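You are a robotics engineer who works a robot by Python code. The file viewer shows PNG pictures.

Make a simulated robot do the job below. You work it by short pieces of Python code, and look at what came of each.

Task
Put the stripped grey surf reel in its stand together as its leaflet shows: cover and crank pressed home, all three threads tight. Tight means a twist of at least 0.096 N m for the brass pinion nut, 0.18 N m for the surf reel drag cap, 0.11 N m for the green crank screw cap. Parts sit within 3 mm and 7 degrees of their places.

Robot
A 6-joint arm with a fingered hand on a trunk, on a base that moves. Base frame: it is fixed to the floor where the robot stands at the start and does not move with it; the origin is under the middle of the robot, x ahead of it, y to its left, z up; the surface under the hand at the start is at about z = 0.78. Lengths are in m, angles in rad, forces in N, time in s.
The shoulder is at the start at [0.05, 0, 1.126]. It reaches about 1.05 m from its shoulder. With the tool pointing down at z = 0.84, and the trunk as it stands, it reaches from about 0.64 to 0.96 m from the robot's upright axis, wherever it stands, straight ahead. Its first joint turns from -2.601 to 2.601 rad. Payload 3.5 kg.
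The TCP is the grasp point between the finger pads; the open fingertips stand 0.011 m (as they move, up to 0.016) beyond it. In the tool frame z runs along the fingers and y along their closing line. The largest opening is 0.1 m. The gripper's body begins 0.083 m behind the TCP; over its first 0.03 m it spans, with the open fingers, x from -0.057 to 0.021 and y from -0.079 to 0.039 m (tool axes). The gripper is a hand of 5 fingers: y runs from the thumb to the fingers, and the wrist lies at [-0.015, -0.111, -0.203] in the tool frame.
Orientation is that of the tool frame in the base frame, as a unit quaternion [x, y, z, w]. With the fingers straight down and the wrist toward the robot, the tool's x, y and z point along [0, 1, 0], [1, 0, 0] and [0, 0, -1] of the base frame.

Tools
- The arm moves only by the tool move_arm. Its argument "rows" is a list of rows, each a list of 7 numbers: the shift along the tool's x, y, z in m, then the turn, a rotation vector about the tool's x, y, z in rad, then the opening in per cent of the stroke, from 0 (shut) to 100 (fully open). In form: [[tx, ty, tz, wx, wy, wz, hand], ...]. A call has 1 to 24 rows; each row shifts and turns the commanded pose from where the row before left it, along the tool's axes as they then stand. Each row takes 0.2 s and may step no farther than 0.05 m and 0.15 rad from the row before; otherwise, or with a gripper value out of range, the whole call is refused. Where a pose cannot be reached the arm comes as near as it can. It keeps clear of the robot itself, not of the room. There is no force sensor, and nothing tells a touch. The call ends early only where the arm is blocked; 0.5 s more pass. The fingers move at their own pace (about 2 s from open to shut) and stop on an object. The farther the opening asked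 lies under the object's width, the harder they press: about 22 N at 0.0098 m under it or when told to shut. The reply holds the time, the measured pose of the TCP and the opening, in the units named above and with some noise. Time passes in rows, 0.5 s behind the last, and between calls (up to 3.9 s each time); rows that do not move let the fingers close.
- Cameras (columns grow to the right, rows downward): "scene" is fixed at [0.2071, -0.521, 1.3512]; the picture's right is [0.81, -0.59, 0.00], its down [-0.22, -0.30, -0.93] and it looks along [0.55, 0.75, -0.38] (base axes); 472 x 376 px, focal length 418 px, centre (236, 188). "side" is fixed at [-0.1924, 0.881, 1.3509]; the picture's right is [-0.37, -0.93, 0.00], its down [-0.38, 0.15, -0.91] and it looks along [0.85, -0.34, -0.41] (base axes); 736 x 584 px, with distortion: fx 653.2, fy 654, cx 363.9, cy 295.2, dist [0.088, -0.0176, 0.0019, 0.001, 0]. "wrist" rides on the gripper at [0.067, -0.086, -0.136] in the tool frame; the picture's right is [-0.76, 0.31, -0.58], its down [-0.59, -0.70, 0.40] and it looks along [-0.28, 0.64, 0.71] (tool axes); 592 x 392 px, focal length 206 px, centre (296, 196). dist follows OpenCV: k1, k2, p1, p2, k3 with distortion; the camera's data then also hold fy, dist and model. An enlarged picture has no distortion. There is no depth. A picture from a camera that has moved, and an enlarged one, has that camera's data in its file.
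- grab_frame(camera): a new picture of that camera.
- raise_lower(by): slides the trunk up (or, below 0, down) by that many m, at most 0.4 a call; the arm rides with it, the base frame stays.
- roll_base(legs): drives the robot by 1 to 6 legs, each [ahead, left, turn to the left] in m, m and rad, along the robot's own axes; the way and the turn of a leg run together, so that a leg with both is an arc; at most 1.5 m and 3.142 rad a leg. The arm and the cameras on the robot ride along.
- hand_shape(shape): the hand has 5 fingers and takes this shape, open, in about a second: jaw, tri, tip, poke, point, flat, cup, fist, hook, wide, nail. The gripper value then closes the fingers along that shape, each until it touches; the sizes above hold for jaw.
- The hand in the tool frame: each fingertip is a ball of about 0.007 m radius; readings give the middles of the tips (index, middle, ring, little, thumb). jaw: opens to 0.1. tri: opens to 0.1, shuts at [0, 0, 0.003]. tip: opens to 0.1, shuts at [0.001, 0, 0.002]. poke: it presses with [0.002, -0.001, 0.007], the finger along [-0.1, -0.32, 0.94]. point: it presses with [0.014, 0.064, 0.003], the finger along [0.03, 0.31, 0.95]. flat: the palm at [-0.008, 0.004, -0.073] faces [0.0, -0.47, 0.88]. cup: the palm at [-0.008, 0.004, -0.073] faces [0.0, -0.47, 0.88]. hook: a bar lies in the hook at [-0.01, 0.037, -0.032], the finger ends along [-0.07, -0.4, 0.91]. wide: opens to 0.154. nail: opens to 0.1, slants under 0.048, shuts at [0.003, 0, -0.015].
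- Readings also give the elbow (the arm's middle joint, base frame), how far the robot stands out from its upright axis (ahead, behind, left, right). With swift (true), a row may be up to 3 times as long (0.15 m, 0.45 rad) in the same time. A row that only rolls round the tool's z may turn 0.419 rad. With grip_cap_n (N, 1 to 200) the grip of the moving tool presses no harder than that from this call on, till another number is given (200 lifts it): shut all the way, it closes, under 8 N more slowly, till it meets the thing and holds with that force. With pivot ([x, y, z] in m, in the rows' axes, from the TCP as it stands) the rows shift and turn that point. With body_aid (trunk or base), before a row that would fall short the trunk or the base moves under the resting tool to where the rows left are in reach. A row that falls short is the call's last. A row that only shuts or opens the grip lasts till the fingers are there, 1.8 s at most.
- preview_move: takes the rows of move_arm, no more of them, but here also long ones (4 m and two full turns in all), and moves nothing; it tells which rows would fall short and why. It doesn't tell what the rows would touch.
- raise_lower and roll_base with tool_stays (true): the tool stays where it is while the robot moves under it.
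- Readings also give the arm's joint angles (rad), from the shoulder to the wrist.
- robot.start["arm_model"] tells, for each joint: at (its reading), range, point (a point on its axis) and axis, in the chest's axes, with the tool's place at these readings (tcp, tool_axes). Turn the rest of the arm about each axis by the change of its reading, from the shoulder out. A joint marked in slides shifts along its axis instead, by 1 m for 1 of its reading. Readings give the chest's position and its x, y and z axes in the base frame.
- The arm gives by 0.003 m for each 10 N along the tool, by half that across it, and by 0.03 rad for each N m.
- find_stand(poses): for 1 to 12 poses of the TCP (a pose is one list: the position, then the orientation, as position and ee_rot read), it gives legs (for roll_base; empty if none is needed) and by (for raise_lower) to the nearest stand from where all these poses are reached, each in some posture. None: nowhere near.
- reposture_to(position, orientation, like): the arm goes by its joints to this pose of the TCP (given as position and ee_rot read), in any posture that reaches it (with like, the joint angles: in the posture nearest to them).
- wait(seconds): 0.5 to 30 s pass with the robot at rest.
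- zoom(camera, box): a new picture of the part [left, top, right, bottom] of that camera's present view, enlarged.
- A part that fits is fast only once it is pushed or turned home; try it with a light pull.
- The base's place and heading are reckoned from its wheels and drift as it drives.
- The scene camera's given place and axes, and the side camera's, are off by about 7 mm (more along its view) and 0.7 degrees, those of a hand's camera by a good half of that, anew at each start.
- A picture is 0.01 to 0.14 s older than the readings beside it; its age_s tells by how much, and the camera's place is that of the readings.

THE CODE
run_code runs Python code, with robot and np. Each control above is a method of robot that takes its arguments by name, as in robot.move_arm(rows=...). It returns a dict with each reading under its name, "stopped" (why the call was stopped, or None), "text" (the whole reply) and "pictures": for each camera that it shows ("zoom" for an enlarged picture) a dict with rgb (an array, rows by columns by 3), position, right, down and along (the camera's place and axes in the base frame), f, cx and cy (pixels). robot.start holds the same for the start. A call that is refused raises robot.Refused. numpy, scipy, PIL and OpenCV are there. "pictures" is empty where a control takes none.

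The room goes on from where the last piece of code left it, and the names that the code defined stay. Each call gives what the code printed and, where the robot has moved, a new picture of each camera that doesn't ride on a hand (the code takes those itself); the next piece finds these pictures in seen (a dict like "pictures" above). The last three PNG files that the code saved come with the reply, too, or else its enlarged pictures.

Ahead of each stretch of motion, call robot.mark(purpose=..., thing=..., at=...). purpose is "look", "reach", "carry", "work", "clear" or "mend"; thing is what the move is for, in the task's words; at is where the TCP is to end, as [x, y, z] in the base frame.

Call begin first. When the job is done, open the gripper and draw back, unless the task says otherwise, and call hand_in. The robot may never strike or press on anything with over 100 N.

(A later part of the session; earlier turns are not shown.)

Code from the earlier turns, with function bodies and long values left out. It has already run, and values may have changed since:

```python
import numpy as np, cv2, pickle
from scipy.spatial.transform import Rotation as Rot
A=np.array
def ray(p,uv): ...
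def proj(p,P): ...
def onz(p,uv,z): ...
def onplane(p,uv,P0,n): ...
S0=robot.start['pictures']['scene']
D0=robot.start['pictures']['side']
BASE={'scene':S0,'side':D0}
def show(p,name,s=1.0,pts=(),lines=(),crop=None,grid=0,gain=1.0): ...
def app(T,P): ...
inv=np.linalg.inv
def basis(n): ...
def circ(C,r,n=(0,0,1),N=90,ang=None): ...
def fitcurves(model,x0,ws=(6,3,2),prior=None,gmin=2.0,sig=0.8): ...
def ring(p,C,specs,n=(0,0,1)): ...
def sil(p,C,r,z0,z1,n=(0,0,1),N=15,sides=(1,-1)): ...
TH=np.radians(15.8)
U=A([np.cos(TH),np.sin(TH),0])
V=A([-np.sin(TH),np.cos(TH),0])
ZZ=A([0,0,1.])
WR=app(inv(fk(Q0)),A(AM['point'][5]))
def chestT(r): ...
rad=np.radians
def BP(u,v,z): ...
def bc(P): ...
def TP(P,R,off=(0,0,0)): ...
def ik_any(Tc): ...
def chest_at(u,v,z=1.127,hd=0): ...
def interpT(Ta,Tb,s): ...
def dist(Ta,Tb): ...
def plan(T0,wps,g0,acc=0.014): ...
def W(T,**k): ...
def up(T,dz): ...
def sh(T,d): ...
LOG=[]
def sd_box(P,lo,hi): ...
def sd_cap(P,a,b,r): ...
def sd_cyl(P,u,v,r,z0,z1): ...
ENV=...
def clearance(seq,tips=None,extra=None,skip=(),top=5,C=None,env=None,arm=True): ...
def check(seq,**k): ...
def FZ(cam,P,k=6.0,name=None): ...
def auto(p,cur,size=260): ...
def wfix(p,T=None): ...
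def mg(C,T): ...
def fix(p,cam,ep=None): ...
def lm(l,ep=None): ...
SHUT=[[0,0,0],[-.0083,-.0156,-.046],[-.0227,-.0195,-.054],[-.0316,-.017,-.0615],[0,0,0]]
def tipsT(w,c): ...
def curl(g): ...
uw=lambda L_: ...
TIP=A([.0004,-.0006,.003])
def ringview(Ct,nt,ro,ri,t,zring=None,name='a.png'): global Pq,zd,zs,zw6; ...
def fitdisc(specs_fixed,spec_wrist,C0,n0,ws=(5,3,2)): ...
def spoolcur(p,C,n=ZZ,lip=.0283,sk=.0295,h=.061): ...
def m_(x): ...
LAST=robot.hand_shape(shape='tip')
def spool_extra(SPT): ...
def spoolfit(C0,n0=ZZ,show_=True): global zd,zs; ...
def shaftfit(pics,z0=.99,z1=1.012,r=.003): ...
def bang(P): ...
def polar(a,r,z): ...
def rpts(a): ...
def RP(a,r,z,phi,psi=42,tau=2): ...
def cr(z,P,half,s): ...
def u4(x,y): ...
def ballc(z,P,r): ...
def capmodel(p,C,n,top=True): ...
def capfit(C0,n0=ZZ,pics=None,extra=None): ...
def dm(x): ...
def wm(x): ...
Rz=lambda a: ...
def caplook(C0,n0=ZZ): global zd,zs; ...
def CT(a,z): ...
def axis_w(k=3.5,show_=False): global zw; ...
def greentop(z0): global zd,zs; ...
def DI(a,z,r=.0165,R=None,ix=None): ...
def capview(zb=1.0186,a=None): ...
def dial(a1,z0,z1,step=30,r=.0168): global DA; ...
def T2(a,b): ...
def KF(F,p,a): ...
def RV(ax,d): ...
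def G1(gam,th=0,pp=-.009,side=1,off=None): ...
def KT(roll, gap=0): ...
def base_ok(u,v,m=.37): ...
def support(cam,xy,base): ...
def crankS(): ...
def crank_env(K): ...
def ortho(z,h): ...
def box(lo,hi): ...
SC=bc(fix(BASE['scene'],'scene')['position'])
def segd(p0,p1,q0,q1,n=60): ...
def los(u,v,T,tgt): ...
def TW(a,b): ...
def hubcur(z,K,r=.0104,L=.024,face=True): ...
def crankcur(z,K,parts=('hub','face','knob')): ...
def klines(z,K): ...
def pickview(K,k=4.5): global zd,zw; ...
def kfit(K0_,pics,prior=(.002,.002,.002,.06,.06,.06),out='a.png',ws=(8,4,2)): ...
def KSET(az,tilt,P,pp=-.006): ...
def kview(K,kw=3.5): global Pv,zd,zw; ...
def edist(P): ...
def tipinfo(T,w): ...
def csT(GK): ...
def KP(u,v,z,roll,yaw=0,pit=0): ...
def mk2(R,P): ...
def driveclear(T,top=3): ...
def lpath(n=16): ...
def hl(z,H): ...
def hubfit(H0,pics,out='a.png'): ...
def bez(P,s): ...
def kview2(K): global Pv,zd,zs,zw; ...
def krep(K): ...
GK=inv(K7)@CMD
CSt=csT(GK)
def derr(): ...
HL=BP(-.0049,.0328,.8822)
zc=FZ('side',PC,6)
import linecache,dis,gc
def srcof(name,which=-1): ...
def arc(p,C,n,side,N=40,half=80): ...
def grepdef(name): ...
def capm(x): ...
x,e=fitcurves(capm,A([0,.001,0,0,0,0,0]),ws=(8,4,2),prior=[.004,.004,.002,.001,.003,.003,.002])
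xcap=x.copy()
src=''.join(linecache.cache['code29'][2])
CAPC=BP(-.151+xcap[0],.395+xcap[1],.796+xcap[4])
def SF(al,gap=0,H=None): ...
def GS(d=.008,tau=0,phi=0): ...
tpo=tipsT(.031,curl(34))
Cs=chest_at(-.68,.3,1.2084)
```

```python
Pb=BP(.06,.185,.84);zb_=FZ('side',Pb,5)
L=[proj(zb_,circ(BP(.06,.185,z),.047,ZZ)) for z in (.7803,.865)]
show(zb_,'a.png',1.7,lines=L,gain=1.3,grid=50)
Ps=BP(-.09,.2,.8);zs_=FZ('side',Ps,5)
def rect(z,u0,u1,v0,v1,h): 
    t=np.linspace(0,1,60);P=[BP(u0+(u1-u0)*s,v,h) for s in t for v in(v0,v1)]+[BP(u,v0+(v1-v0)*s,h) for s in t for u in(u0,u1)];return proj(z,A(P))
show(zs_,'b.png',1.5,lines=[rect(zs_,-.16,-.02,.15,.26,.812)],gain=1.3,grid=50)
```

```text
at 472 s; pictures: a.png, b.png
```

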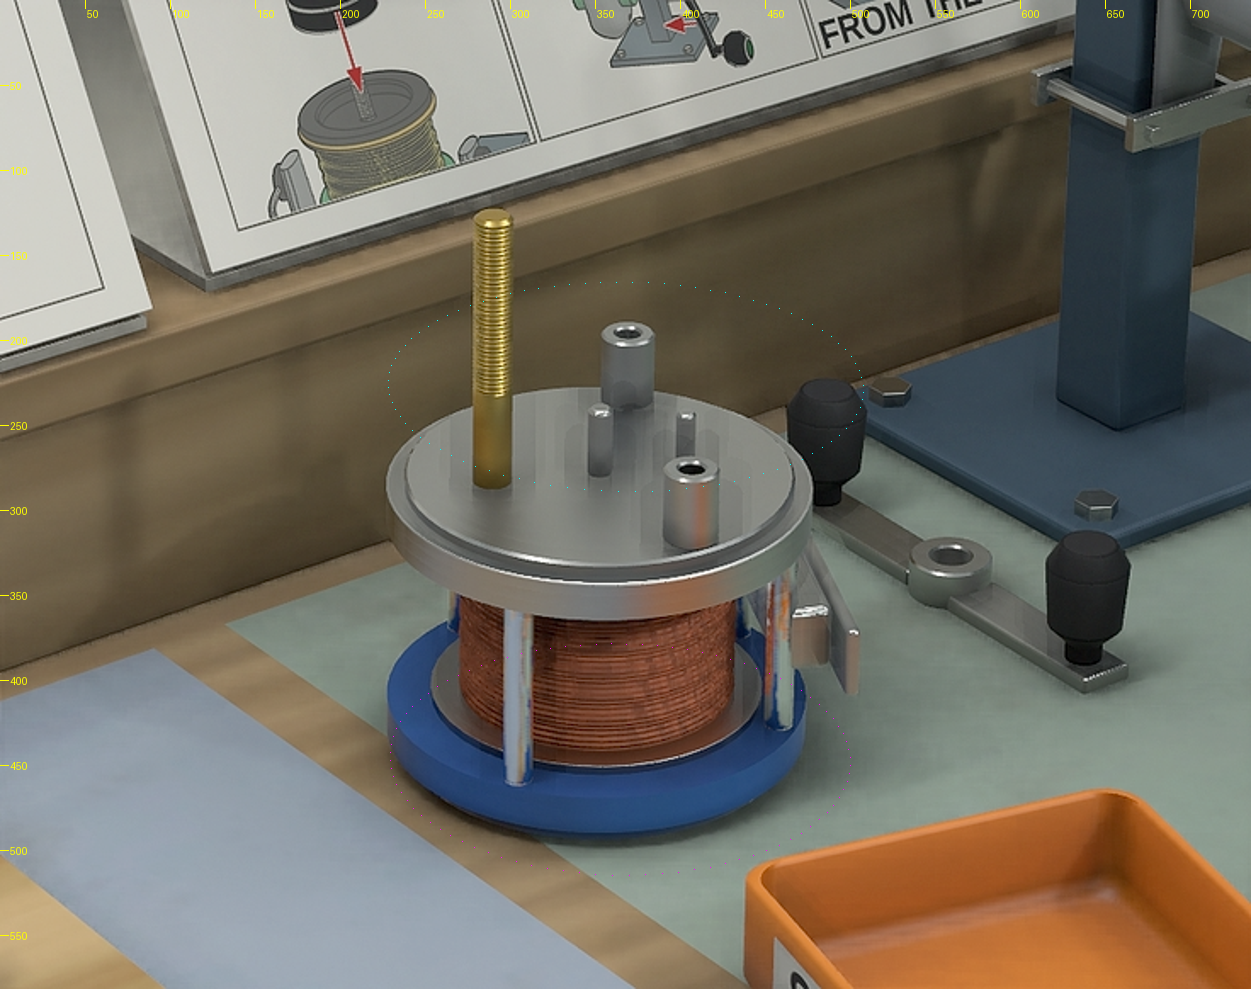

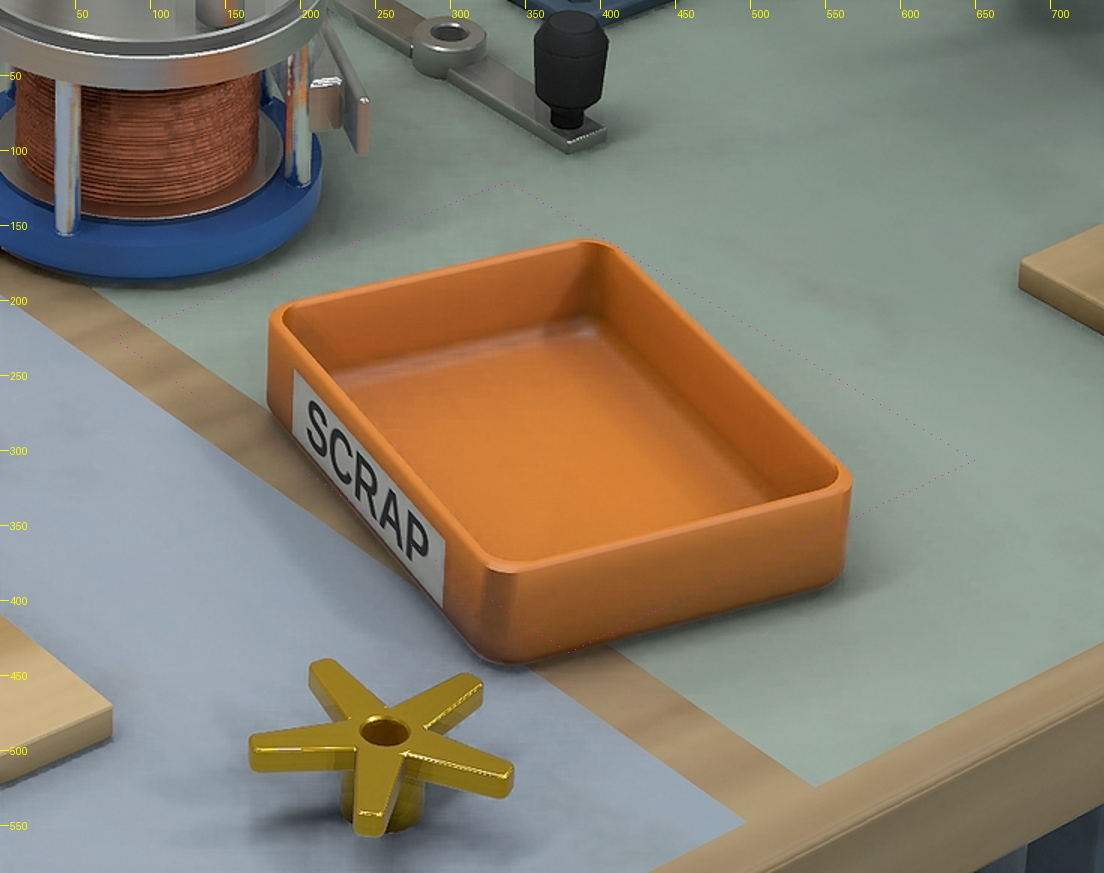

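```python
px=lambda x,y,s:A([x,y])/s
pb_=bc(onplane(zb_,px(492,481,1.7),lm('boatpin'),U));print('pin base',pb_);zp=pb_[2]
cen=bc(onz(zb_,px(600,474,1.7),zp));print('plate',cen,np.linalg.norm(onz(zb_,px(406,472,1.7),zp)-onz(zb_,px(794,475,1.7),zp))/2)
posts=[]
for b,t in (((628,397),(628,331)),((600,472),(600,408)),((691,536),(691,467)),((686,458),(686,414))):
    B=onz(zb_,px(*b,1.7),zp);T_=onplane(zb_,px(*t,1.7),B,U);posts.append(bc(T_));print(bc(B),bc(T_))
print('foot',[bc(onz(zb_,px(*p,1.7),.815)) for p in ((853,630),(810,540))])
print('knobs',[bc(onz(zb_,px(*p,1.7),.785)) for p in ((827,497),(1084,655))],bc(onplane(zb_,px(1086,540,1.7),onz(zb_,px(1084,655,1.7),.785),U)))
c0=onz(zs_,px(508,664,1.5),.7803);zt=onplane(zs_,px(505,572,1.5),c0,U)[2];print('scrap top',zt)
SQ=[bc(onz(zs_,px(*p,1.5),zt)) for p in ((262,307),(600,233),(862,485),(497,580))];print(np.round(SQ,3))
```

```text
pin base [0.0788 0.2038 0.841 ]
plate [0.0684 0.1845 0.841 ] 0.03899707644044574
[0.0925 0.1584 0.841 ] [0.0925 0.1586 0.8562]
[0.0691 0.1839 0.841 ] [0.0691 0.1842 0.8555]
[0.0366 0.1865 0.841 ] [0.0366 0.1869 0.8564]
[0.0636 0.1661 0.841 ] [0.0636 0.1664 0.851 ]
foot [array([0.0242, 0.1543, 0.815 ]), array([0.059 , 0.1365, 0.815 ])]
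knobs [array([0.1157, 0.0831, 0.785 ]), array([0.0283, 0.0862, 0.785 ])] [0.0283 0.0874 0.8126]
scrap top 0.8028132603231303
[[-0.017  0.217  0.803]
 [-0.037  0.138  0.803]
 [-0.143  0.164  0.803]
 [-0.124  0.245  0.803]]
at 472 s; pictures: none, as the robot has not moved
```

```python
def boat(P):
    d=np.minimum(sd_cyl(P,.0684,.1845,.043,.78,.842),sd_cyl(P,.079,.204,.004,.78,.900))
    for p in posts: d=np.minimum(d,sd_cyl(P,p[0],p[1],.006,.78,.857))
    return np.minimum(d,sd_cap(P,[.02,.157,.81],[.062,.133,.81],.009))
ENV['boat']=boat
ENV['boatcrank']=lambda P:np.minimum(np.minimum(sd_cyl(P,.1157,.083,.009,.78,.814),sd_cyl(P,.0283,.086,.009,.78,.814)),sd_box(P,[.02,.075,.78],[.125,.095,.79]))
sc_=np.mean(SQ,0);e1_=A(SQ[0])-A(SQ[3]);e1_/=np.linalg.norm(e1_);e2_=np.cross([0,0,1],e1_)
ENV['scrap']=lambda P:sd_box(np.stack([(P-sc_)@e1_,(P-sc_)@e2_,P[...,2]],-1),[-.056,-.042,.78],[.056,.042,.804])
ENV['star']=lambda P:sd_cyl(P,*bc(lm('star'))[:2],.026,.78,.80)
ENV['hubs']=lambda P:np.linalg.norm(np.maximum(np.stack([np.hypot(P[...,0]+.0049,P[...,2]-.8822)-.012,np.abs(P[...,1])-.0328],-1),0),axis=-1)
EL={k:ENV[k] for k in ('boat','boatcrank','scrap','table','rotor','post','clamps','star','shelf','leaf','spool','cork','cone','body','tray2')}
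def clr(T,tips=tpo,C=Cs,top=1): return clearance([(T,0)],tips=tips,C=C,env=EL,top=top,skip=(('thumb','body'),('index','body')))
for phi in (0,6):
  for tau in (-20,-10,0,10,20):
    print(phi,tau,[(al,clr(SF(al)@GS(tau=tau,phi=phi))[0][2]) for al in range(60,-106,-15)])
```

```text
0 -20 [(60, 20.3), (45, 25.5), (30, 21.2), (15, 20.0), (0, 20.7), (-15, 23.1), (-30, 24.1), (-45, 26.6), (-60, 0.7), (-75, -20.6), (-90, -40.3), (-105, -51.3)]
0 -10 [(60, -7.4), (45, 12.2), (30, 19.1), (15, 17.5), (0, 16.5), (-15, 19.8), (-30, 26.5), (-45, 27.9), (-60, 19.1), (-75, -13.7), (-90, -26.5), (-105, -39.3)]
0 0 [(60, -36.1), (45, -14.9), (30, 4.4), (15, 11.4), (0, 13.8), (-15, 21.8), (-30, 27.3), (-45, 28.0), (-60, 25.7), (-75, 10.8), (-90, -16.4), (-105, -29.4)]
0 10 [(60, -41.5), (45, -37.7), (30, -16.8), (15, 3.2), (0, 16.8), (-15, 21.4), (-30, 25.5), (-45, 28.1), (-60, 25.8), (-75, 24.1), (-90, 10.9), (-105, -12.2)]
0 20 [(60, -31.9), (45, -23.3), (30, -21.6), (15, -5.0), (0, 15.0), (-15, 20.0), (-30, 23.0), (-45, 28.2), (-60, 25.9), (-75, 24.2), (-90, 21.6), (-105, 15.5)]
6 -20 [(60, 25.4), (45, 27.3), (30, 24.1), (15, 23.0), (0, 22.4), (-15, 18.5), (-30, 18.0), (-45, 20.3), (-60, -11.1), (-75, -25.9), (-90, -41.2), (-105, -43.3)]
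6 -10 [(60, -2.3), (45, 14.3), (30, 17.7), (15, 16.3), (0, 14.1), (-15, 14.4), (-30, 20.0), (-45, 23.6), (-60, 9.5), (-75, -19.4), (-90, -24.9), (-105, -36.6)]
6 0 [(60, -25.7), (45, -15.0), (30, 0.8), (15, 9.2), (0, 11.4), (-15, 16.3), (-30, 23.4), (-45, 25.9), (-60, 23.5), (-75, 6.5), (-90, -16.4), (-105, -33.6)]
6 10 [(60, -41.2), (45, -40.7), (30, -28.5), (15, -9.3), (0, 8.7), (-15, 20.8), (-30, 25.2), (-45, 26.2), (-60, 23.8), (-75, 21.9), (-90, 12.5), (-105, -6.5)]
6 20 [(60, -41.6), (45, -36.1), (30, -37.3), (15, -22.0), (0, -2.6), (-15, 17.8), (-30, 25.1), (-45, 26.6), (-60, 24.1), (-75, 22.2), (-90, 21.1), (-105, 18.6)]
at 472 s; pictures: none, as the robot has not moved
```

```python
def SPk(psi,dz=0,C=None):
    C=CAPC if C is None else C
    y=np.cos(rad(psi))*U+np.sin(rad(psi))*V;z=-ZZ;return mk2(np.c_[np.cross(y,z),y,z],C+dz*ZZ)
SD=bc(fix(BASE['side'],'side')['position']);print(SD,SC)
def los2(cam,u,v,T,tgt,z=1.208):
    wr=bc(app(T,WR));sho=A([u+.05,v,z]);e=(wr-sho);L_=np.linalg.norm(e);e/=L_
    return round(min(segd(cam,tgt,sho,sho+e*.37)-.08,segd(cam,tgt,sho+e*.37,wr-e*.1)-.055,segd(cam,tgt,wr-e*.1,wr)-.045,segd(cam,tgt,A([u,v,.9]),A([u+.03,v,z+.04]))-.13),3)
tg=bc(HL+.008*V);g10=GS(tau=10)
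for u in (-.62,-.68,-.74):
    for v in (0,.1,.2,.3,.4,.5):
        C=chest_at(u,v,1.208)
        ms=[round(float(mg(C,SF(al)@g10)),2) for al in (3,-30,-60,-90)]
        pk=[(psi,round(float(mg(C,SPk(psi)@g10)),2)) for psi in (-135,-90,-45,0,45,90,135,180)]
        pk=[p for p in pk if p[1]>.05]
        print(u,v,ms,'side',[los2(SD,u,v,SF(al)@g10,tg) for al in (3,-45,-90)],'scene',los2(SC,u,v,SF(3)@g10,tg),'pick',pk)
```

```text
[-0.7147  0.8021  1.3508] [-0.702  -0.6495  1.3448]
-0.62 0 [-0.21, 0.49, 0.52, 0.42] side [np.float64(0.026), np.float64(-0.001), np.float64(-0.024)] scene 0.164 pick [(-90, 0.29), (-45, 0.46), (0, 0.13), (45, 0.16), (90, 0.43), (135, 0.14), (180, 0.12)]
-0.62 0.1 [-0.14, 0.56, 0.42, 0.35] side [np.float64(0.02), np.float64(-0.004), np.float64(-0.027)] scene 0.175 pick [(-90, 0.37), (-45, 0.09), (90, 0.32), (135, 0.19), (180, 0.12)]
-0.62 0.2 [-0.06, 0.55, 0.33, 0.27] side [np.float64(-0.001), np.float64(-0.016), np.float64(-0.032)] scene 0.187 pick [(-90, 0.2), (90, 0.19), (135, 0.24), (180, 0.12)]
-0.62 0.3 [0.06, 0.55, 0.34, 0.28] side [np.float64(-0.023), np.float64(-0.036), np.float64(-0.043)] scene 0.189 pick [(-135, 0.12), (90, 0.16), (135, 0.26), (180, 0.12)]
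-0.62 0.4 [0.19, 0.57, 0.44, 0.38] side [np.float64(-0.038), np.float64(-0.048), np.float64(-0.053)] scene 0.189 pick [(-135, 0.18), (90, 0.22), (135, 0.2)]
-0.62 0.5 [0.3, 0.58, 0.52, 0.42] side [np.float64(-0.06), np.float64(-0.064), np.float64(-0.053)] scene 0.189 pick [(-135, 0.12), (90, 0.26), (135, 0.15)]
-0.68 0 [-0.22, 0.5, 0.55, 0.46] side [np.float64(0.02), np.float64(-0.005), np.float64(-0.021)] scene 0.164 pick [(-90, 0.31), (-45, 0.57), (0, 0.32), (45, 0.39), (90, 0.38), (135, 0.12), (180, 0.09)]
-0.68 0.1 [-0.16, 0.59, 0.53, 0.43] side [np.float64(0.014), np.float64(-0.009), np.float64(-0.023)] scene 0.175 pick [(-90, 0.39), (-45, 0.29), (45, 0.17), (90, 0.31), (135, 0.16), (180, 0.09)]
-0.68 0.2 [-0.07, 0.59, 0.52, 0.42] side [np.float64(0.006), np.float64(-0.013), np.float64(-0.027)] scene 0.187 pick [(-90, 0.42), (90, 0.26), (135, 0.21), (180, 0.09)]
-0.68 0.3 [0.04, 0.59, 0.52, 0.42] side [np.float64(-0.014), np.float64(-0.019), np.float64(-0.026)] scene 0.189 pick [(-135, 0.17), (-90, 0.18), (90, 0.23), (135, 0.22), (180, 0.09)]
-0.68 0.4 [0.16, 0.59, 0.53, 0.43] side [np.float64(-0.042), np.float64(-0.042), np.float64(-0.027)] scene 0.189 pick [(-135, 0.31), (45, 0.07), (90, 0.21), (135, 0.17)]
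-0.68 0.5 [0.25, 0.57, 0.55, 0.46] side [np.float64(-0.065), np.float64(-0.067), np.float64(-0.036)] scene 0.189 pick [(-135, 0.39), (45, 0.24), (90, 0.21), (135, 0.12)]
-0.74 0 [-0.23, 0.33, 0.56, 0.49] side [np.float64(0.015), np.float64(-0.009), np.float64(-0.018)] scene 0.165 pick [(-90, 0.33), (-45, 0.59), (0, 0.53), (45, 0.57), (90, 0.33), (135, 0.1)]
-0.74 0.1 [-0.17, 0.46, 0.56, 0.47] side [np.float64(0.008), np.float64(-0.012), np.float64(-0.02)] scene 0.175 pick [(-90, 0.41), (-45, 0.5), (0, 0.27), (45, 0.43), (90, 0.27), (135, 0.14), (180, 0.06)]
-0.74 0.2 [-0.08, 0.53, 0.55, 0.46] side [np.float64(0.0), np.float64(-0.017), np.float64(-0.023)] scene 0.186 pick [(-135, 0.09), (-90, 0.5), (-45, 0.24), (0, 0.08), (45, 0.31), (90, 0.21), (135, 0.18), (180, 0.06)]
-0.74 0.3 [0.03, 0.52, 0.56, 0.46] side [np.float64(-0.01), np.float64(-0.024), np.float64(-0.021)] scene 0.189 pick [(-135, 0.22), (-90, 0.44), (45, 0.28), (90, 0.19), (135, 0.19), (180, 0.07)]
-0.74 0.4 [0.11, 0.44, 0.56, 0.47] side [np.float64(-0.024), np.float64(-0.033), np.float64(-0.018)] scene 0.189 pick [(-135, 0.29), (-90, 0.29), (45, 0.34), (90, 0.16), (135, 0.14)]
-0.74 0.5 [-0.02, 0.3, 0.53, 0.5] side [np.float64(-0.057), np.float64(-0.046), np.float64(-0.013)] scene 0.189 pick [(-135, 0.38), (-90, 0.24), (0, 0.09), (45, 0.34), (90, 0.17), (135, 0.1)]
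at 472 s; pictures: none, as the robot has not moved
```

```python
ps=[]
for T,g,r in LOG:
    x,y,h=r['robot x, y, heading'];p=np.round(bc(A([x,y,0]))[:2],2).tolist()+[round(np.degrees(h-TH))]
    if not ps or ps[-1]!=p: ps.append(p)
print(ps,bc(A([0,0,0.])),LAST['stands out'])
for z in (1.208,):
  for u,v in ((-.62,.35),(-.66,.35),(-.62,.42),(-.66,.42),(-.58,.42),(-.58,.5)):
    C=chest_at(u,v,z)
    for tau in (10,5):
        g=GS(tau=tau)
        print(z,u,v,tau,[round(float(mg(C,SF(al)@g)),2) for al in (8,0,-15,-30,-60,-90)],'pick',[(psi,round(float(mg(C,SPk(psi)@g)),2),round(float(mg(C,SPk(psi,.06)@g)),2)) for psi in (60,75,90,105,120)])
show(robot.grab_frame(camera='scene')['pictures']['scene'],'a.png',2,gain=1.2)
```

```text
[[-0.68, 0.1, 0], [-0.64, -0.26, 0], [-0.68, 0.04, -1], [-0.62, -0.0, -1], [-0.61, 0.29, 0], [-0.61, 0.29, -1], [-0.61, 0.29, 0], [-0.53, -0.66, -1], [-0.52, -0.27, -1]] [-0.7645 -0.0999  0.    ] [0.735, 0.328, 0.317, 0.316]
1.208 -0.62 0.35 10 [0.08, 0.16, 0.36, 0.56, 0.38, 0.32] pick [(60, -0.1, -0.21), (75, 0.04, -0.07), (90, 0.17, 0.07), (105, 0.27, 0.13), (120, 0.27, 0.15)]
1.208 -0.62 0.35 5 [0.16, 0.23, 0.42, 0.54, 0.37, 0.35] pick [(60, -0.18, -0.3), (75, -0.04, -0.15), (90, 0.09, -0.02), (105, 0.21, 0.11), (120, 0.31, 0.21)]
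1.208 -0.66 0.35 10 [0.06, 0.14, 0.34, 0.58, 0.51, 0.41] pick [(60, 0.08, -0.03), (75, 0.22, 0.12), (90, 0.22, 0.1), (105, 0.23, 0.1), (120, 0.24, 0.13)]
1.208 -0.66 0.35 5 [0.14, 0.21, 0.39, 0.56, 0.48, 0.38] pick [(60, -0.0, -0.11), (75, 0.14, 0.03), (90, 0.27, 0.17), (105, 0.34, 0.21), (120, 0.34, 0.22)]
1.208 -0.62 0.42 10 [0.16, 0.24, 0.41, 0.57, 0.47, 0.39] pick [(60, -0.02, -0.13), (75, 0.12, 0.01), (90, 0.24, 0.12), (105, 0.27, 0.15), (120, 0.26, 0.16)]
1.208 -0.62 0.42 5 [0.25, 0.32, 0.47, 0.55, 0.46, 0.37] pick [(60, -0.1, -0.22), (75, 0.03, -0.08), (90, 0.15, 0.05), (105, 0.26, 0.17), (120, 0.3, 0.21)]
1.208 -0.66 0.42 10 [0.14, 0.22, 0.38, 0.59, 0.53, 0.43] pick [(60, 0.16, 0.05), (75, 0.25, 0.13), (90, 0.22, 0.09), (105, 0.24, 0.12), (120, 0.24, 0.15)]
1.208 -0.66 0.42 5 [0.23, 0.3, 0.45, 0.57, 0.5, 0.4] pick [(60, 0.07, -0.03), (75, 0.21, 0.11), (90, 0.33, 0.2), (105, 0.34, 0.22), (120, 0.29, 0.2)]
1.208 -0.58 0.42 10 [0.19, 0.27, 0.44, 0.51, 0.3, 0.25] pick [(60, -0.18, -0.3), (75, -0.05, -0.17), (90, 0.06, -0.04), (105, 0.16, 0.06), (120, 0.23, 0.14)]
1.208 -0.58 0.42 5 [0.27, 0.35, 0.51, 0.45, 0.29, 0.29] pick [(60, -0.27, -0.39), (75, -0.14, -0.26), (90, -0.02, -0.13), (105, 0.08, -0.02), (120, 0.17, 0.07)]
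1.208 -0.58 0.5 10 [0.3, 0.36, 0.52, 0.57, 0.45, 0.39] pick [(60, -0.02, -0.14), (75, 0.1, -0.01), (90, 0.2, 0.1), (105, 0.28, 0.18), (120, 0.21, 0.11)]
1.208 -0.58 0.5 5 [0.4, 0.45, 0.56, 0.54, 0.44, 0.37] pick [(60, -0.11, -0.23), (75, 0.01, -0.1), (90, 0.12, 0.02), (105, 0.21, 0.11), (120, 0.25, 0.15)]
at 472 s; pictures: a.png
```

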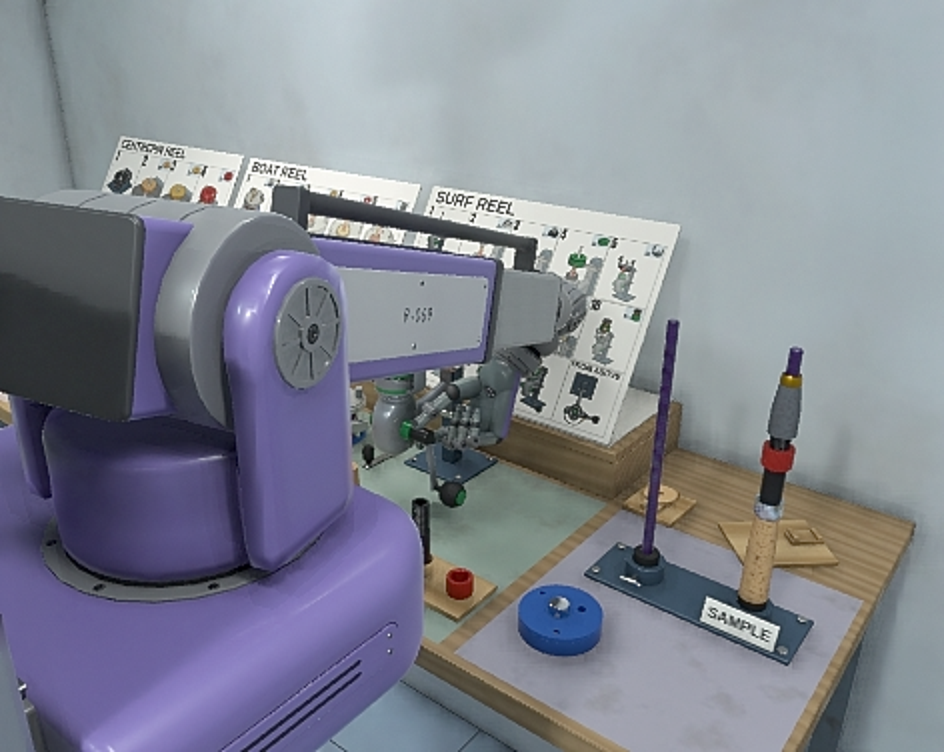

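```python
s0=fix(S0,'scene');d0=fix(D0,'side')
cc=circ(BP(-.66,.36,0),.33,ZZ);cc2=circ(BP(-.61,.29,0),.33,ZZ)
show(s0,'a.png',2,lines=[proj(s0,cc),proj(s0,cc2)],gain=1.2)
C1=chestT(LAST);C2=chest_at(-.66,.36,1.208)
TAU=8;GSc=GS(tau=TAU);Tpick=SPk(105)@GSc
Tn=KT(90,0)@GK
print(ik_any(inv(C1)@Tn).round(2),ik_any(inv(C2)@Tpick).round(2))
for s in (0,.25,.5,.75,1):
    R=interpT(Tn,Tpick,s)[:3,:3]
    for lean in (0,20,40):
        R2=RV(V,-lean)@R
        o=[]
        for P in ((.04,-.16,1.09),(.08,-.16,1.09)):
            T=TP(BP(*P),R2,TIP);o.append(round(float(mg(C1,T)),2))
        print(s,lean,o,np.round([R2[:,2]@U,R2[:,2]@V,R2[2,2]],2))
```

```text
[-0.25  1.3   0.    0.2   0.43 -1.94  0.56] [ 0.11  1.21  0.    0.09  0.55 -1.59 -1.99]
0 0 [-0.29, -0.28] [-0.93  0.32 -0.16]
0 20 [-0.03, -0.03] [-0.82  0.32 -0.47]
0 40 [0.24, 0.25] [-0.61  0.32 -0.72]
0.25 0 [-0.17, -0.16] [-0.93  0.02 -0.38]
0.25 20 [0.09, 0.1] [-0.74  0.02 -0.67]
0.25 40 [0.26, 0.39] [-0.47  0.02 -0.88]
0.5 0 [-0.05, -0.04] [-0.75 -0.18 -0.64]
0.5 20 [0.19, 0.2] [-0.48 -0.18 -0.86]
0.5 40 [0.09, 0.28] [-0.16 -0.18 -0.97]
0.75 0 [-0.39, -0.39] [-0.45 -0.2  -0.87]
0.75 20 [-0.18, -0.18] [-0.13 -0.2  -0.97]
0.75 40 [-0.08, 0.11] [ 0.21 -0.2  -0.96]
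1 0 [-0.34, -0.33] [-0.13 -0.04 -0.99]
1 20 [0.01, 0.02] [ 0.21 -0.04 -0.98]
1 40 [-0.19, 0.0] [ 0.53 -0.04 -0.84]
at 472 s; pictures: a.png
```

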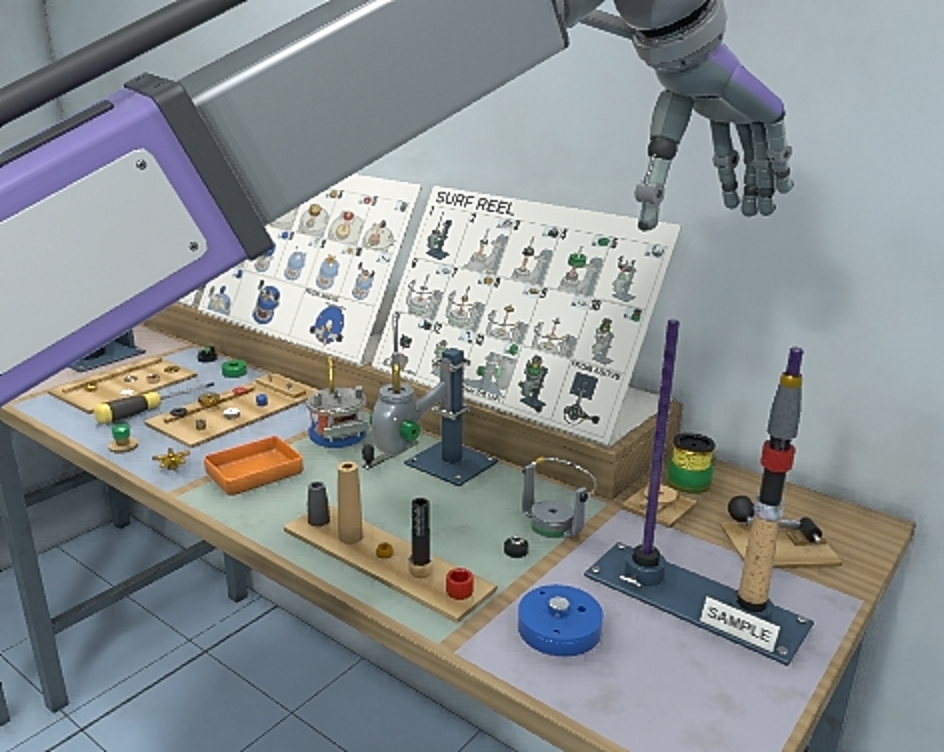

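```python
print(bc(onz(s0,(2,361),0)),bc(onz(s0,(27,354),0)),bc(onz(s0,(119,299),0)))
show(s0,'a.png',6,crop=[0,220,140,376],gain=1.6,lines=[proj(s0,cc),proj(s0,cc2)])
for k,p in robot.start['pictures'].items(): print(k,p['rgb'].shape)
show(robot.start['pictures']['wrist'],'b.png',2,gain=1.3)
w=robot.grab_frame(camera='wrist')['pictures']['wrist'];show(w,'c.png',2,gain=1.3)
```

```text
[-0.2289  0.9092  0.    ] [-0.1453  0.8665  0.    ] [0.3315 0.8653 0.    ]
scene (376, 472, 3)
wrist (392, 592, 3)
side (584, 736, 3)
at 472 s; pictures: a.png, b.png, c.png
```

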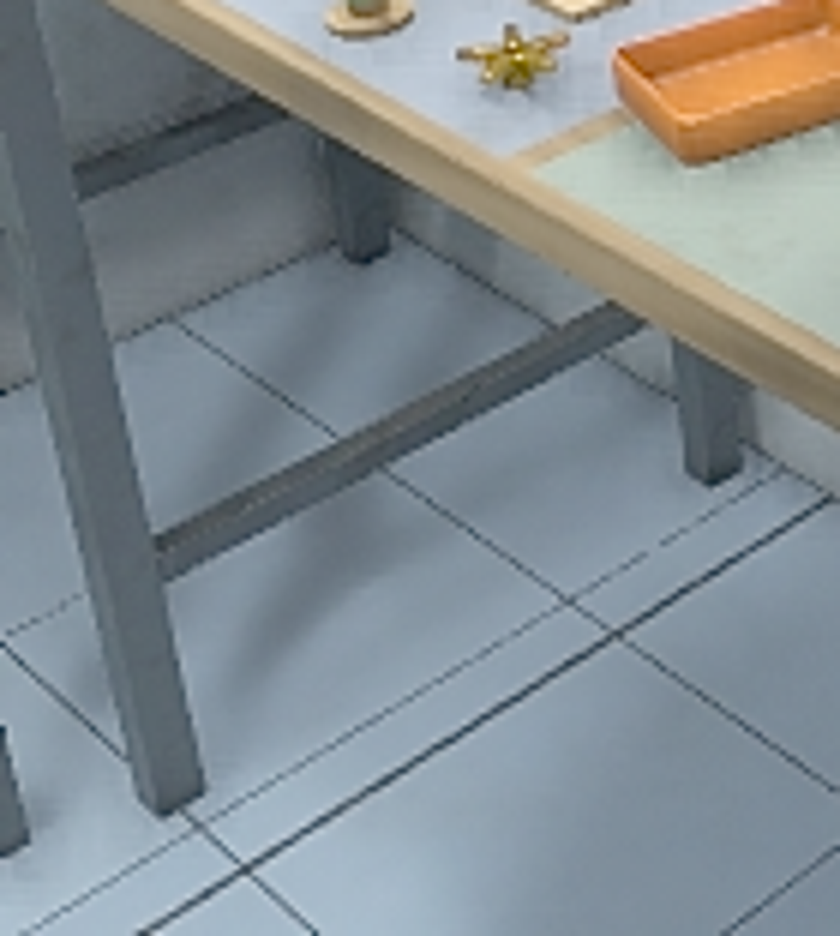

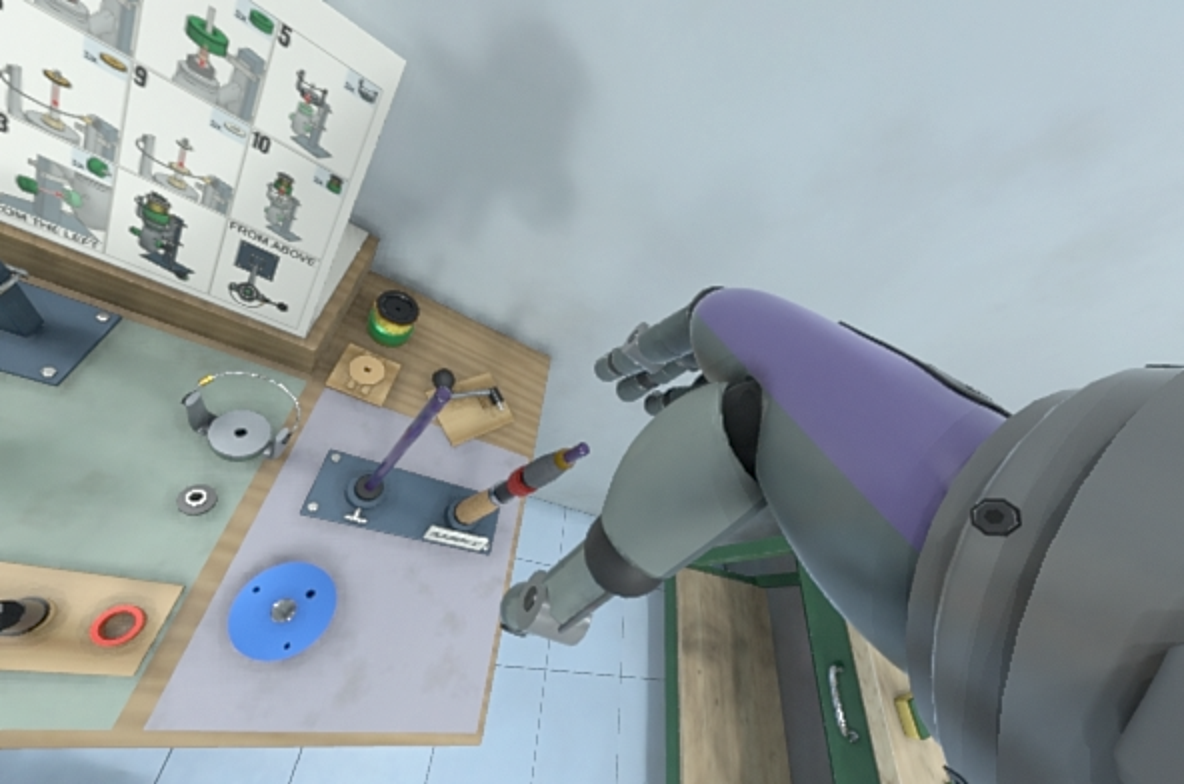

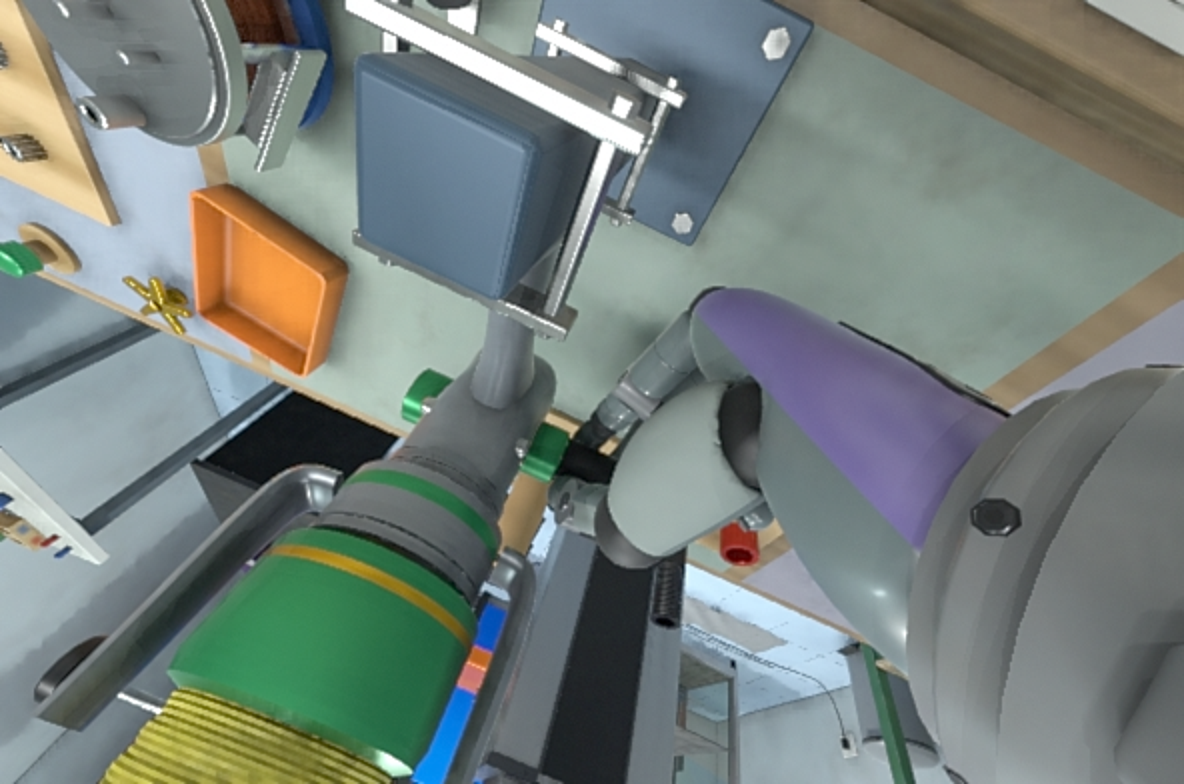

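```python
wv=wfix(w) if False else FZ('wrist',BP(-.7,.7,0.2),2.2)
def vis(z,P): return proj(z,P[(P-z['position'])@z['along']>.05])
cc=circ(BP(-.66,.36,0),.33,ZZ);ln=lambda v:A([BP(u,v,0) for u in np.linspace(-2.5,-.2,200)])
show(wv,'a.png',2,lines=[vis(wv,cc),vis(wv,ln(.9)),vis(wv,ln(1.2)),vis(wv,circ(BP(-.66,.36,.3),.33,ZZ)),vis(wv,circ(BP(-.66,.36,1.0),.25,ZZ))],gain=1.5,grid=50)
```

```text
at 472 s; pictures: a.png
```

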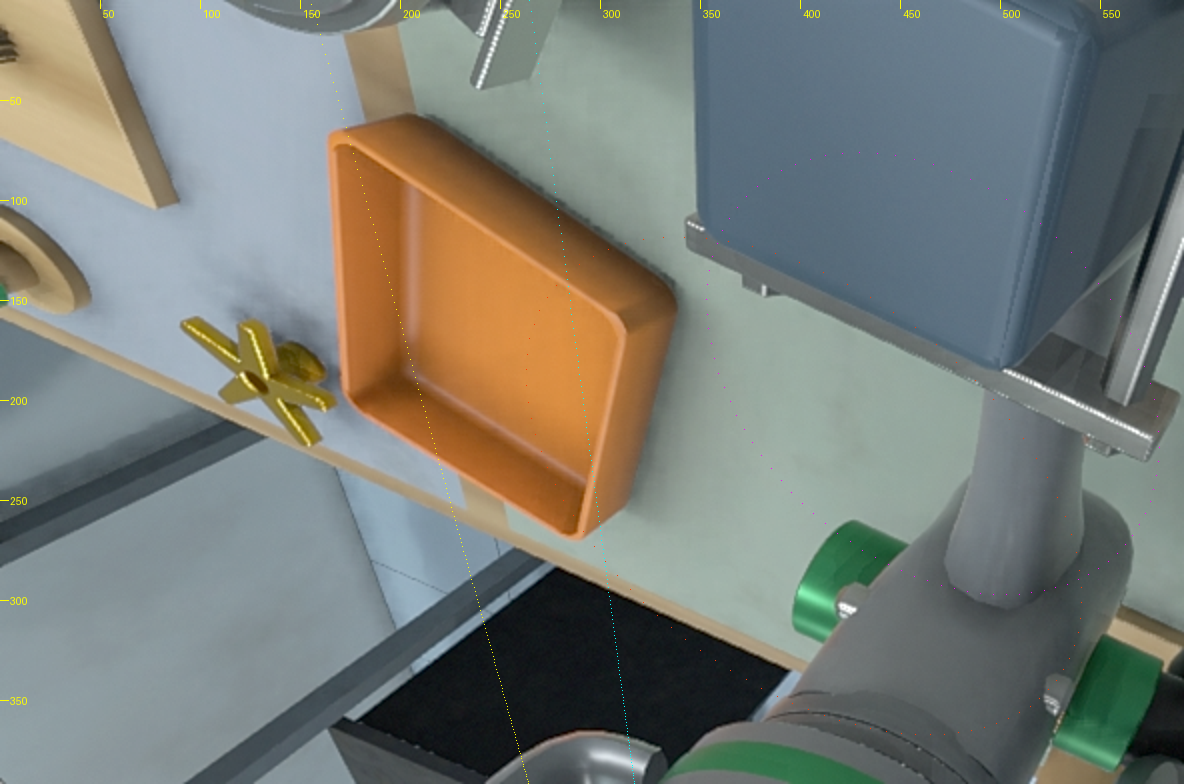

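```python
wA=FZ('wrist',BP(-1.,.75,0.45),3);show(wA,'a.png',2,gain=1.7,grid=50)
for nm,p in (('top-left',(166,361)),('left low',(280,284)),('right low',(396,336))):
    o,d=ray(wv,A(p,float));print(nm,[bc(o+d*((u-bc(o)[0])/(d@U))).round(2).tolist() for u in (-.8,-1.0,-1.2)])
wB=FZ('wrist',BP(-1.,.2,0.6),2);show(wB,'b.png',2,gain=1.5,grid=50)
```

```text
top-left [[-0.8, 0.63, 0.63], [-1.0, 0.76, 0.55], [-1.2, 0.9, 0.47]]
left low [[-0.8, 0.61, 0.38], [-1.0, 0.74, 0.25], [-1.2, 0.88, 0.11]]
right low [[-0.8, 0.32, 0.38], [-1.0, 0.39, 0.25], [-1.2, 0.47, 0.12]]
at 472 s; pictures: a.png, b.png
```

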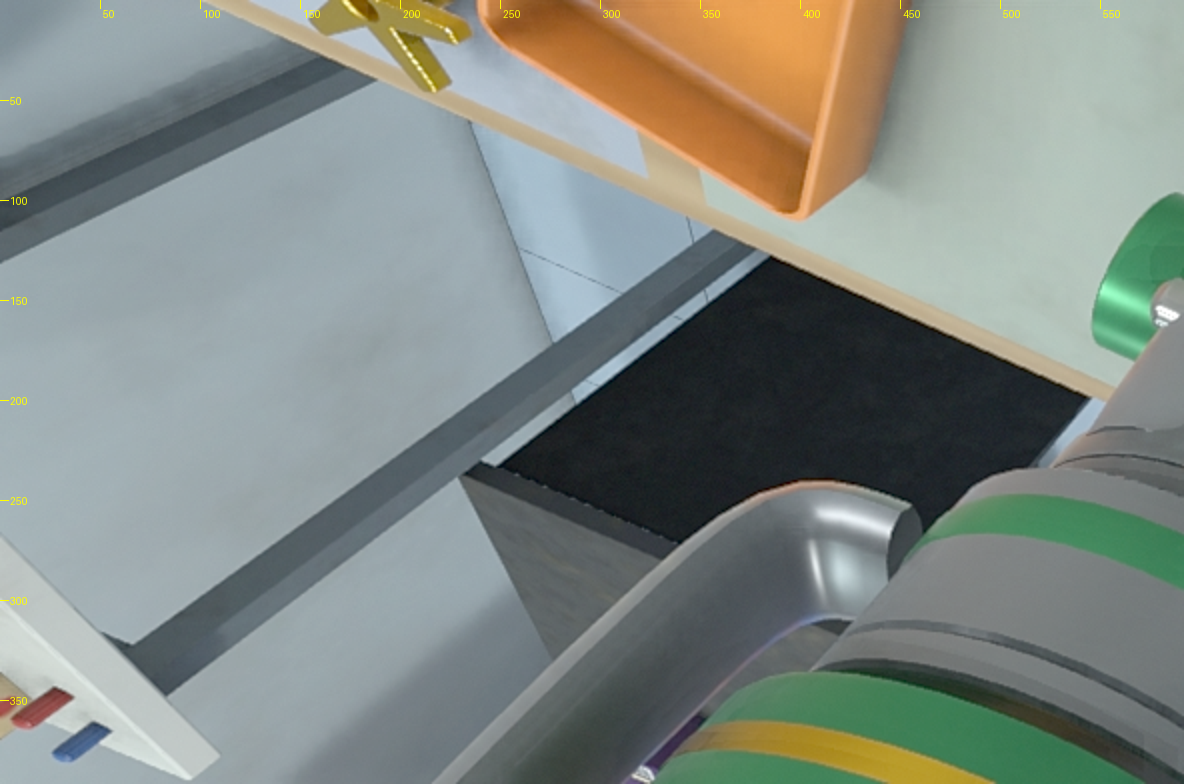

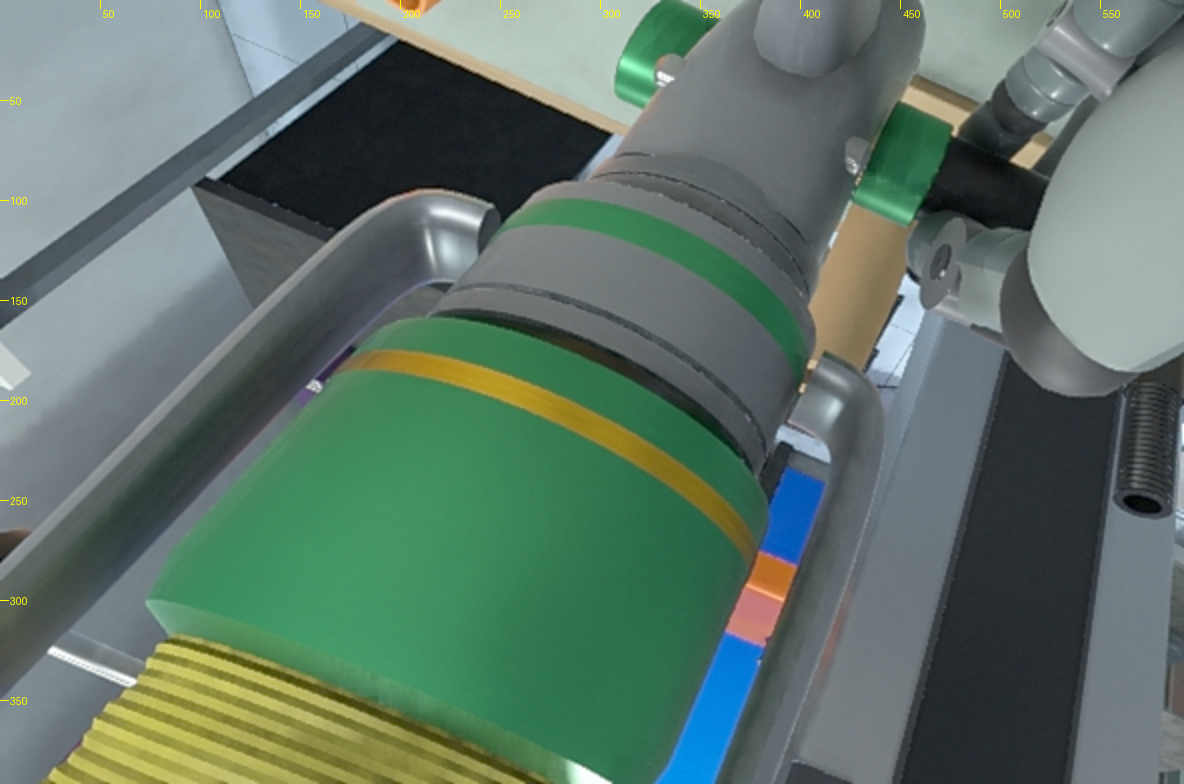

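```python
C2=chest_at(-.62,.36,1.208);Tpick=SPk(112)@GSc
Tn=KT(90,0)@GK;pn=bc(app(Tn,TIP));print(pn)
Rc=RV(V,-30)@interpT(Tn,Tpick,.3)[:3,:3]
Tcar=TP(BP(.06,-.17,1.095),Rc,TIP)
T1=sh(Tn,.034*U-.004*V)
T2=TP(BP(.045,-.085,.925),interpT(Tn,Tcar,.15)[:3,:3],TIP)
rel=[(Tn,0),(Tn,31),(Tn,31)]
sq=plan(Tn,[W(T1,g=31,v=.012,b=.012),W(T2,g=34,v=.03,b=.04),W(Tcar,g=38,v=.04)],31)
print([round(float(mg(C1,T)),2) for T,g in sq])
check(sq,tips=tipsT(.029,curl(31)),top=8)
Cf=C2;C0=C1;tp=tipsT(.036,curl(38));CSt0=CSt;CSt=np.zeros((1,4))+[0,0,-.05,.001]
print(driveclear(Tcar,5),bc(app(C2@inv(C1)@Tcar,TIP)))
Tq=C2@inv(C1)@Tcar
print([round(float(mg(C2,interpT(Tq,up(Tpick,.04),s))),2) for s in np.linspace(0,1,11)])
```

```text
[-0.005  -0.0409  0.8833]
[0.07, 0.06, 0.05, 0.05, 0.05, 0.07, 0.09, 0.11, 0.14, 0.16, 0.19, 0.21, 0.22, 0.23]
14 rows; margin 0.05 dq max [0.02 0.05 0.   0.01 0.04 0.02 0.09] end q [-0.1   1.76  0.    0.11  0.25 -1.78 -0.32]
  clear [('thumb', 'crank', 4.3, 0), ('index', 'crank', 5.5, 0), ('thumb', 'hubs', 6.9, 0), ('index', 'hubs', 8.0, 0), ('thumb', 'body', 8.3, 0), ('wrist', 'leaf', 8.7, 2), ('index', 'body', 10.4, 0), ('arm', 'leaf', 10.7, 2)]
[(52.8, 'index', 'dcap'), (61.7, 'index', 'spool'), (72.5, 'thumb', 'dcap'), (103.1, 'thumb', 'spool'), (134.9, 'little', 'purple')] [-0.0445  0.4685  1.0958]
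[0.23, 0.27, 0.28, 0.2, -0.05, -0.13, -0.13, -0.11, -0.02, 0.1, 0.23]
at 472 s; pictures: none, as the robot has not moved
```

```python
best=[]
T1=KT(76,0)@sh(GK,A([0,-.003,.03]))
for s in (.4,.55,.7,.85):
  for lean in (20,35,50):
    for uu in (.08,.11,.14):
        Rc=RV(V,-lean)@interpT(Tn,Tpick,s)[:3,:3];Tc_=TP(BP(uu,-.17,1.09),Rc,TIP);Tq=C2@inv(C1)@Tc_
        m1=min(mg(C1,interpT(T1,Tc_,t)) for t in np.linspace(.2,1,5))
        if m1<.04: continue
        m2=min(mg(C2,interpT(Tq,up(Tpick,.04),t)) for t in np.linspace(0,1,8))
        rot=dist(T1*np.c_[np.ones((4,3)),[0,0,0,1]],Tc_*np.c_[np.ones((4,3)),[0,0,0,1]])*3+Rot.from_matrix(Tq[:3,:3].T@Tpick[:3,:3]).magnitude()
        best.append((round(float(min(m1,m2)),2),s,lean,uu,round(float(m1),2),round(float(m2),2),round(float(rot),2)))
for b in sorted(best)[::-1][:12]: print(b)
```

```text
(0.16, 0.7, 50, 0.14, 0.26, 0.16, 2.82)
(0.14, 0.85, 50, 0.14, 0.21, 0.14, 3.12)
(0.08, 0.7, 50, 0.11, 0.14, 0.08, 2.82)
(0.08, 0.55, 50, 0.14, 0.29, 0.08, 2.66)
(0.08, 0.55, 50, 0.11, 0.24, 0.08, 2.66)
(0.04, 0.85, 50, 0.11, 0.06, 0.04, 3.12)
(0.03, 0.55, 50, 0.08, 0.09, 0.03, 2.66)
(0.01, 0.4, 50, 0.14, 0.29, 0.01, 2.58)
(0.01, 0.4, 50, 0.11, 0.29, 0.01, 2.58)
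(0.01, 0.4, 50, 0.08, 0.19, 0.01, 2.58)
(-0.06, 0.55, 35, 0.14, 0.17, -0.06, 2.44)
(-0.06, 0.55, 35, 0.11, 0.17, -0.06, 2.44)
at 472 s; pictures: none, as the robot has not moved
```

```python
def Rs(s,lean): return RV(V,-lean)@interpT(Tn,Tpick,s)[:3,:3]
Tcar=TP(BP(.09,-.17,1.09),Rs(.4,42),TIP)
T2=TP(BP(.05,-.085,.94),interpT(Tn,Tcar,.25)[:3,:3],TIP)
sq=plan(Tn,[W(T1,g=31,v=.02,b=.012),W(T2,g=34,v=.035,b=.04),W(Tcar,g=38,v=.04)],31)
print([round(float(mg(C1,T)),2) for T,g in sq])
check(sq,tips=tipsT(.029,curl(31)),top=10)
print(driveclear(Tcar,4))
Tq=C2@inv(C1)@Tcar;print(bc(app(Tq,TIP)))
for s,lean,P in ((.7,35,(-.09,.43,.93)),(.75,30,(-.10,.43,.91)),(.8,25,(-.11,.42,.9))):
    Tv=TP(BP(*P),Rs(s,lean),TIP)
    s2=plan(Tq,[W(Tv,b=.06),W(up(Tpick,.035))],38)
    print(s,lean,[round(float(mg(C2,T)),2) for T,g in s2],clearance(s2,tips=tp,C=C2,top=3))
```

```text
[0.1, 0.13, 0.17, 0.22, 0.21, 0.16, 0.14, 0.17, 0.2, 0.24, 0.28, 0.32, 0.36, 0.4, 0.44, 0.41, 0.4]
17 rows; margin 0.1 dq max [0.02 0.04 0.   0.01 0.04 0.05 0.11] end q [-0.11  1.77  0.    0.08  0.25 -1.53 -0.59]
  clear [('index', 'crank', 2.0, 0), ('thumb', 'crank', 4.2, 0), ('index', 'hubs', 4.9, 0), ('thumb', 'hubs', 6.4, 0), ('thumb', 'body', 7.9, 0), ('index', 'body', 8.8, 0), ('thumb', 'rotor', 10.9, 0), ('thumb', 'shaft', 15.8, 0), ('cam', 'clamps', 17.6, 0), ('middle', 'crank', 18.2, 0)]
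[(61.2, 'thumb', 'dcap'), (71.8, 'thumb', 'shaft'), (76.9, 'thumb', 'spool'), (77.0, 'index', 'dcap')]
[-0.0145  0.4692  1.0908]
0.7 35 [0.37, 0.3, 0.2, 0.1, 0.0, -0.05, -0.05, -0.01, 0.06, 0.13, 0.19, 0.23, 0.24] [('thumb', 'table', 53.6, 12), ('index', 'table', 53.8, 12), ('thumb', 'tray2', 58.3, 12)]
0.75 30 [0.37, 0.31, 0.23, 0.14, 0.06, -0.0, -0.03, -0.01, 0.06, 0.13, 0.19, 0.23, 0.24] [('thumb', 'table', 53.6, 12), ('index', 'table', 53.8, 12), ('index', 'driver', 57.4, 9)]
0.8 25 [0.37, 0.32, 0.24, 0.15, 0.1, 0.04, 0.0, 0.0, 0.05, 0.12, 0.19, 0.23, 0.24] [('thumb', 'table', 53.6, 12), ('index', 'table', 53.8, 12), ('thumb', 'tray2', 58.3, 12)]
at 472 s; pictures: none, as the robot has not moved
```

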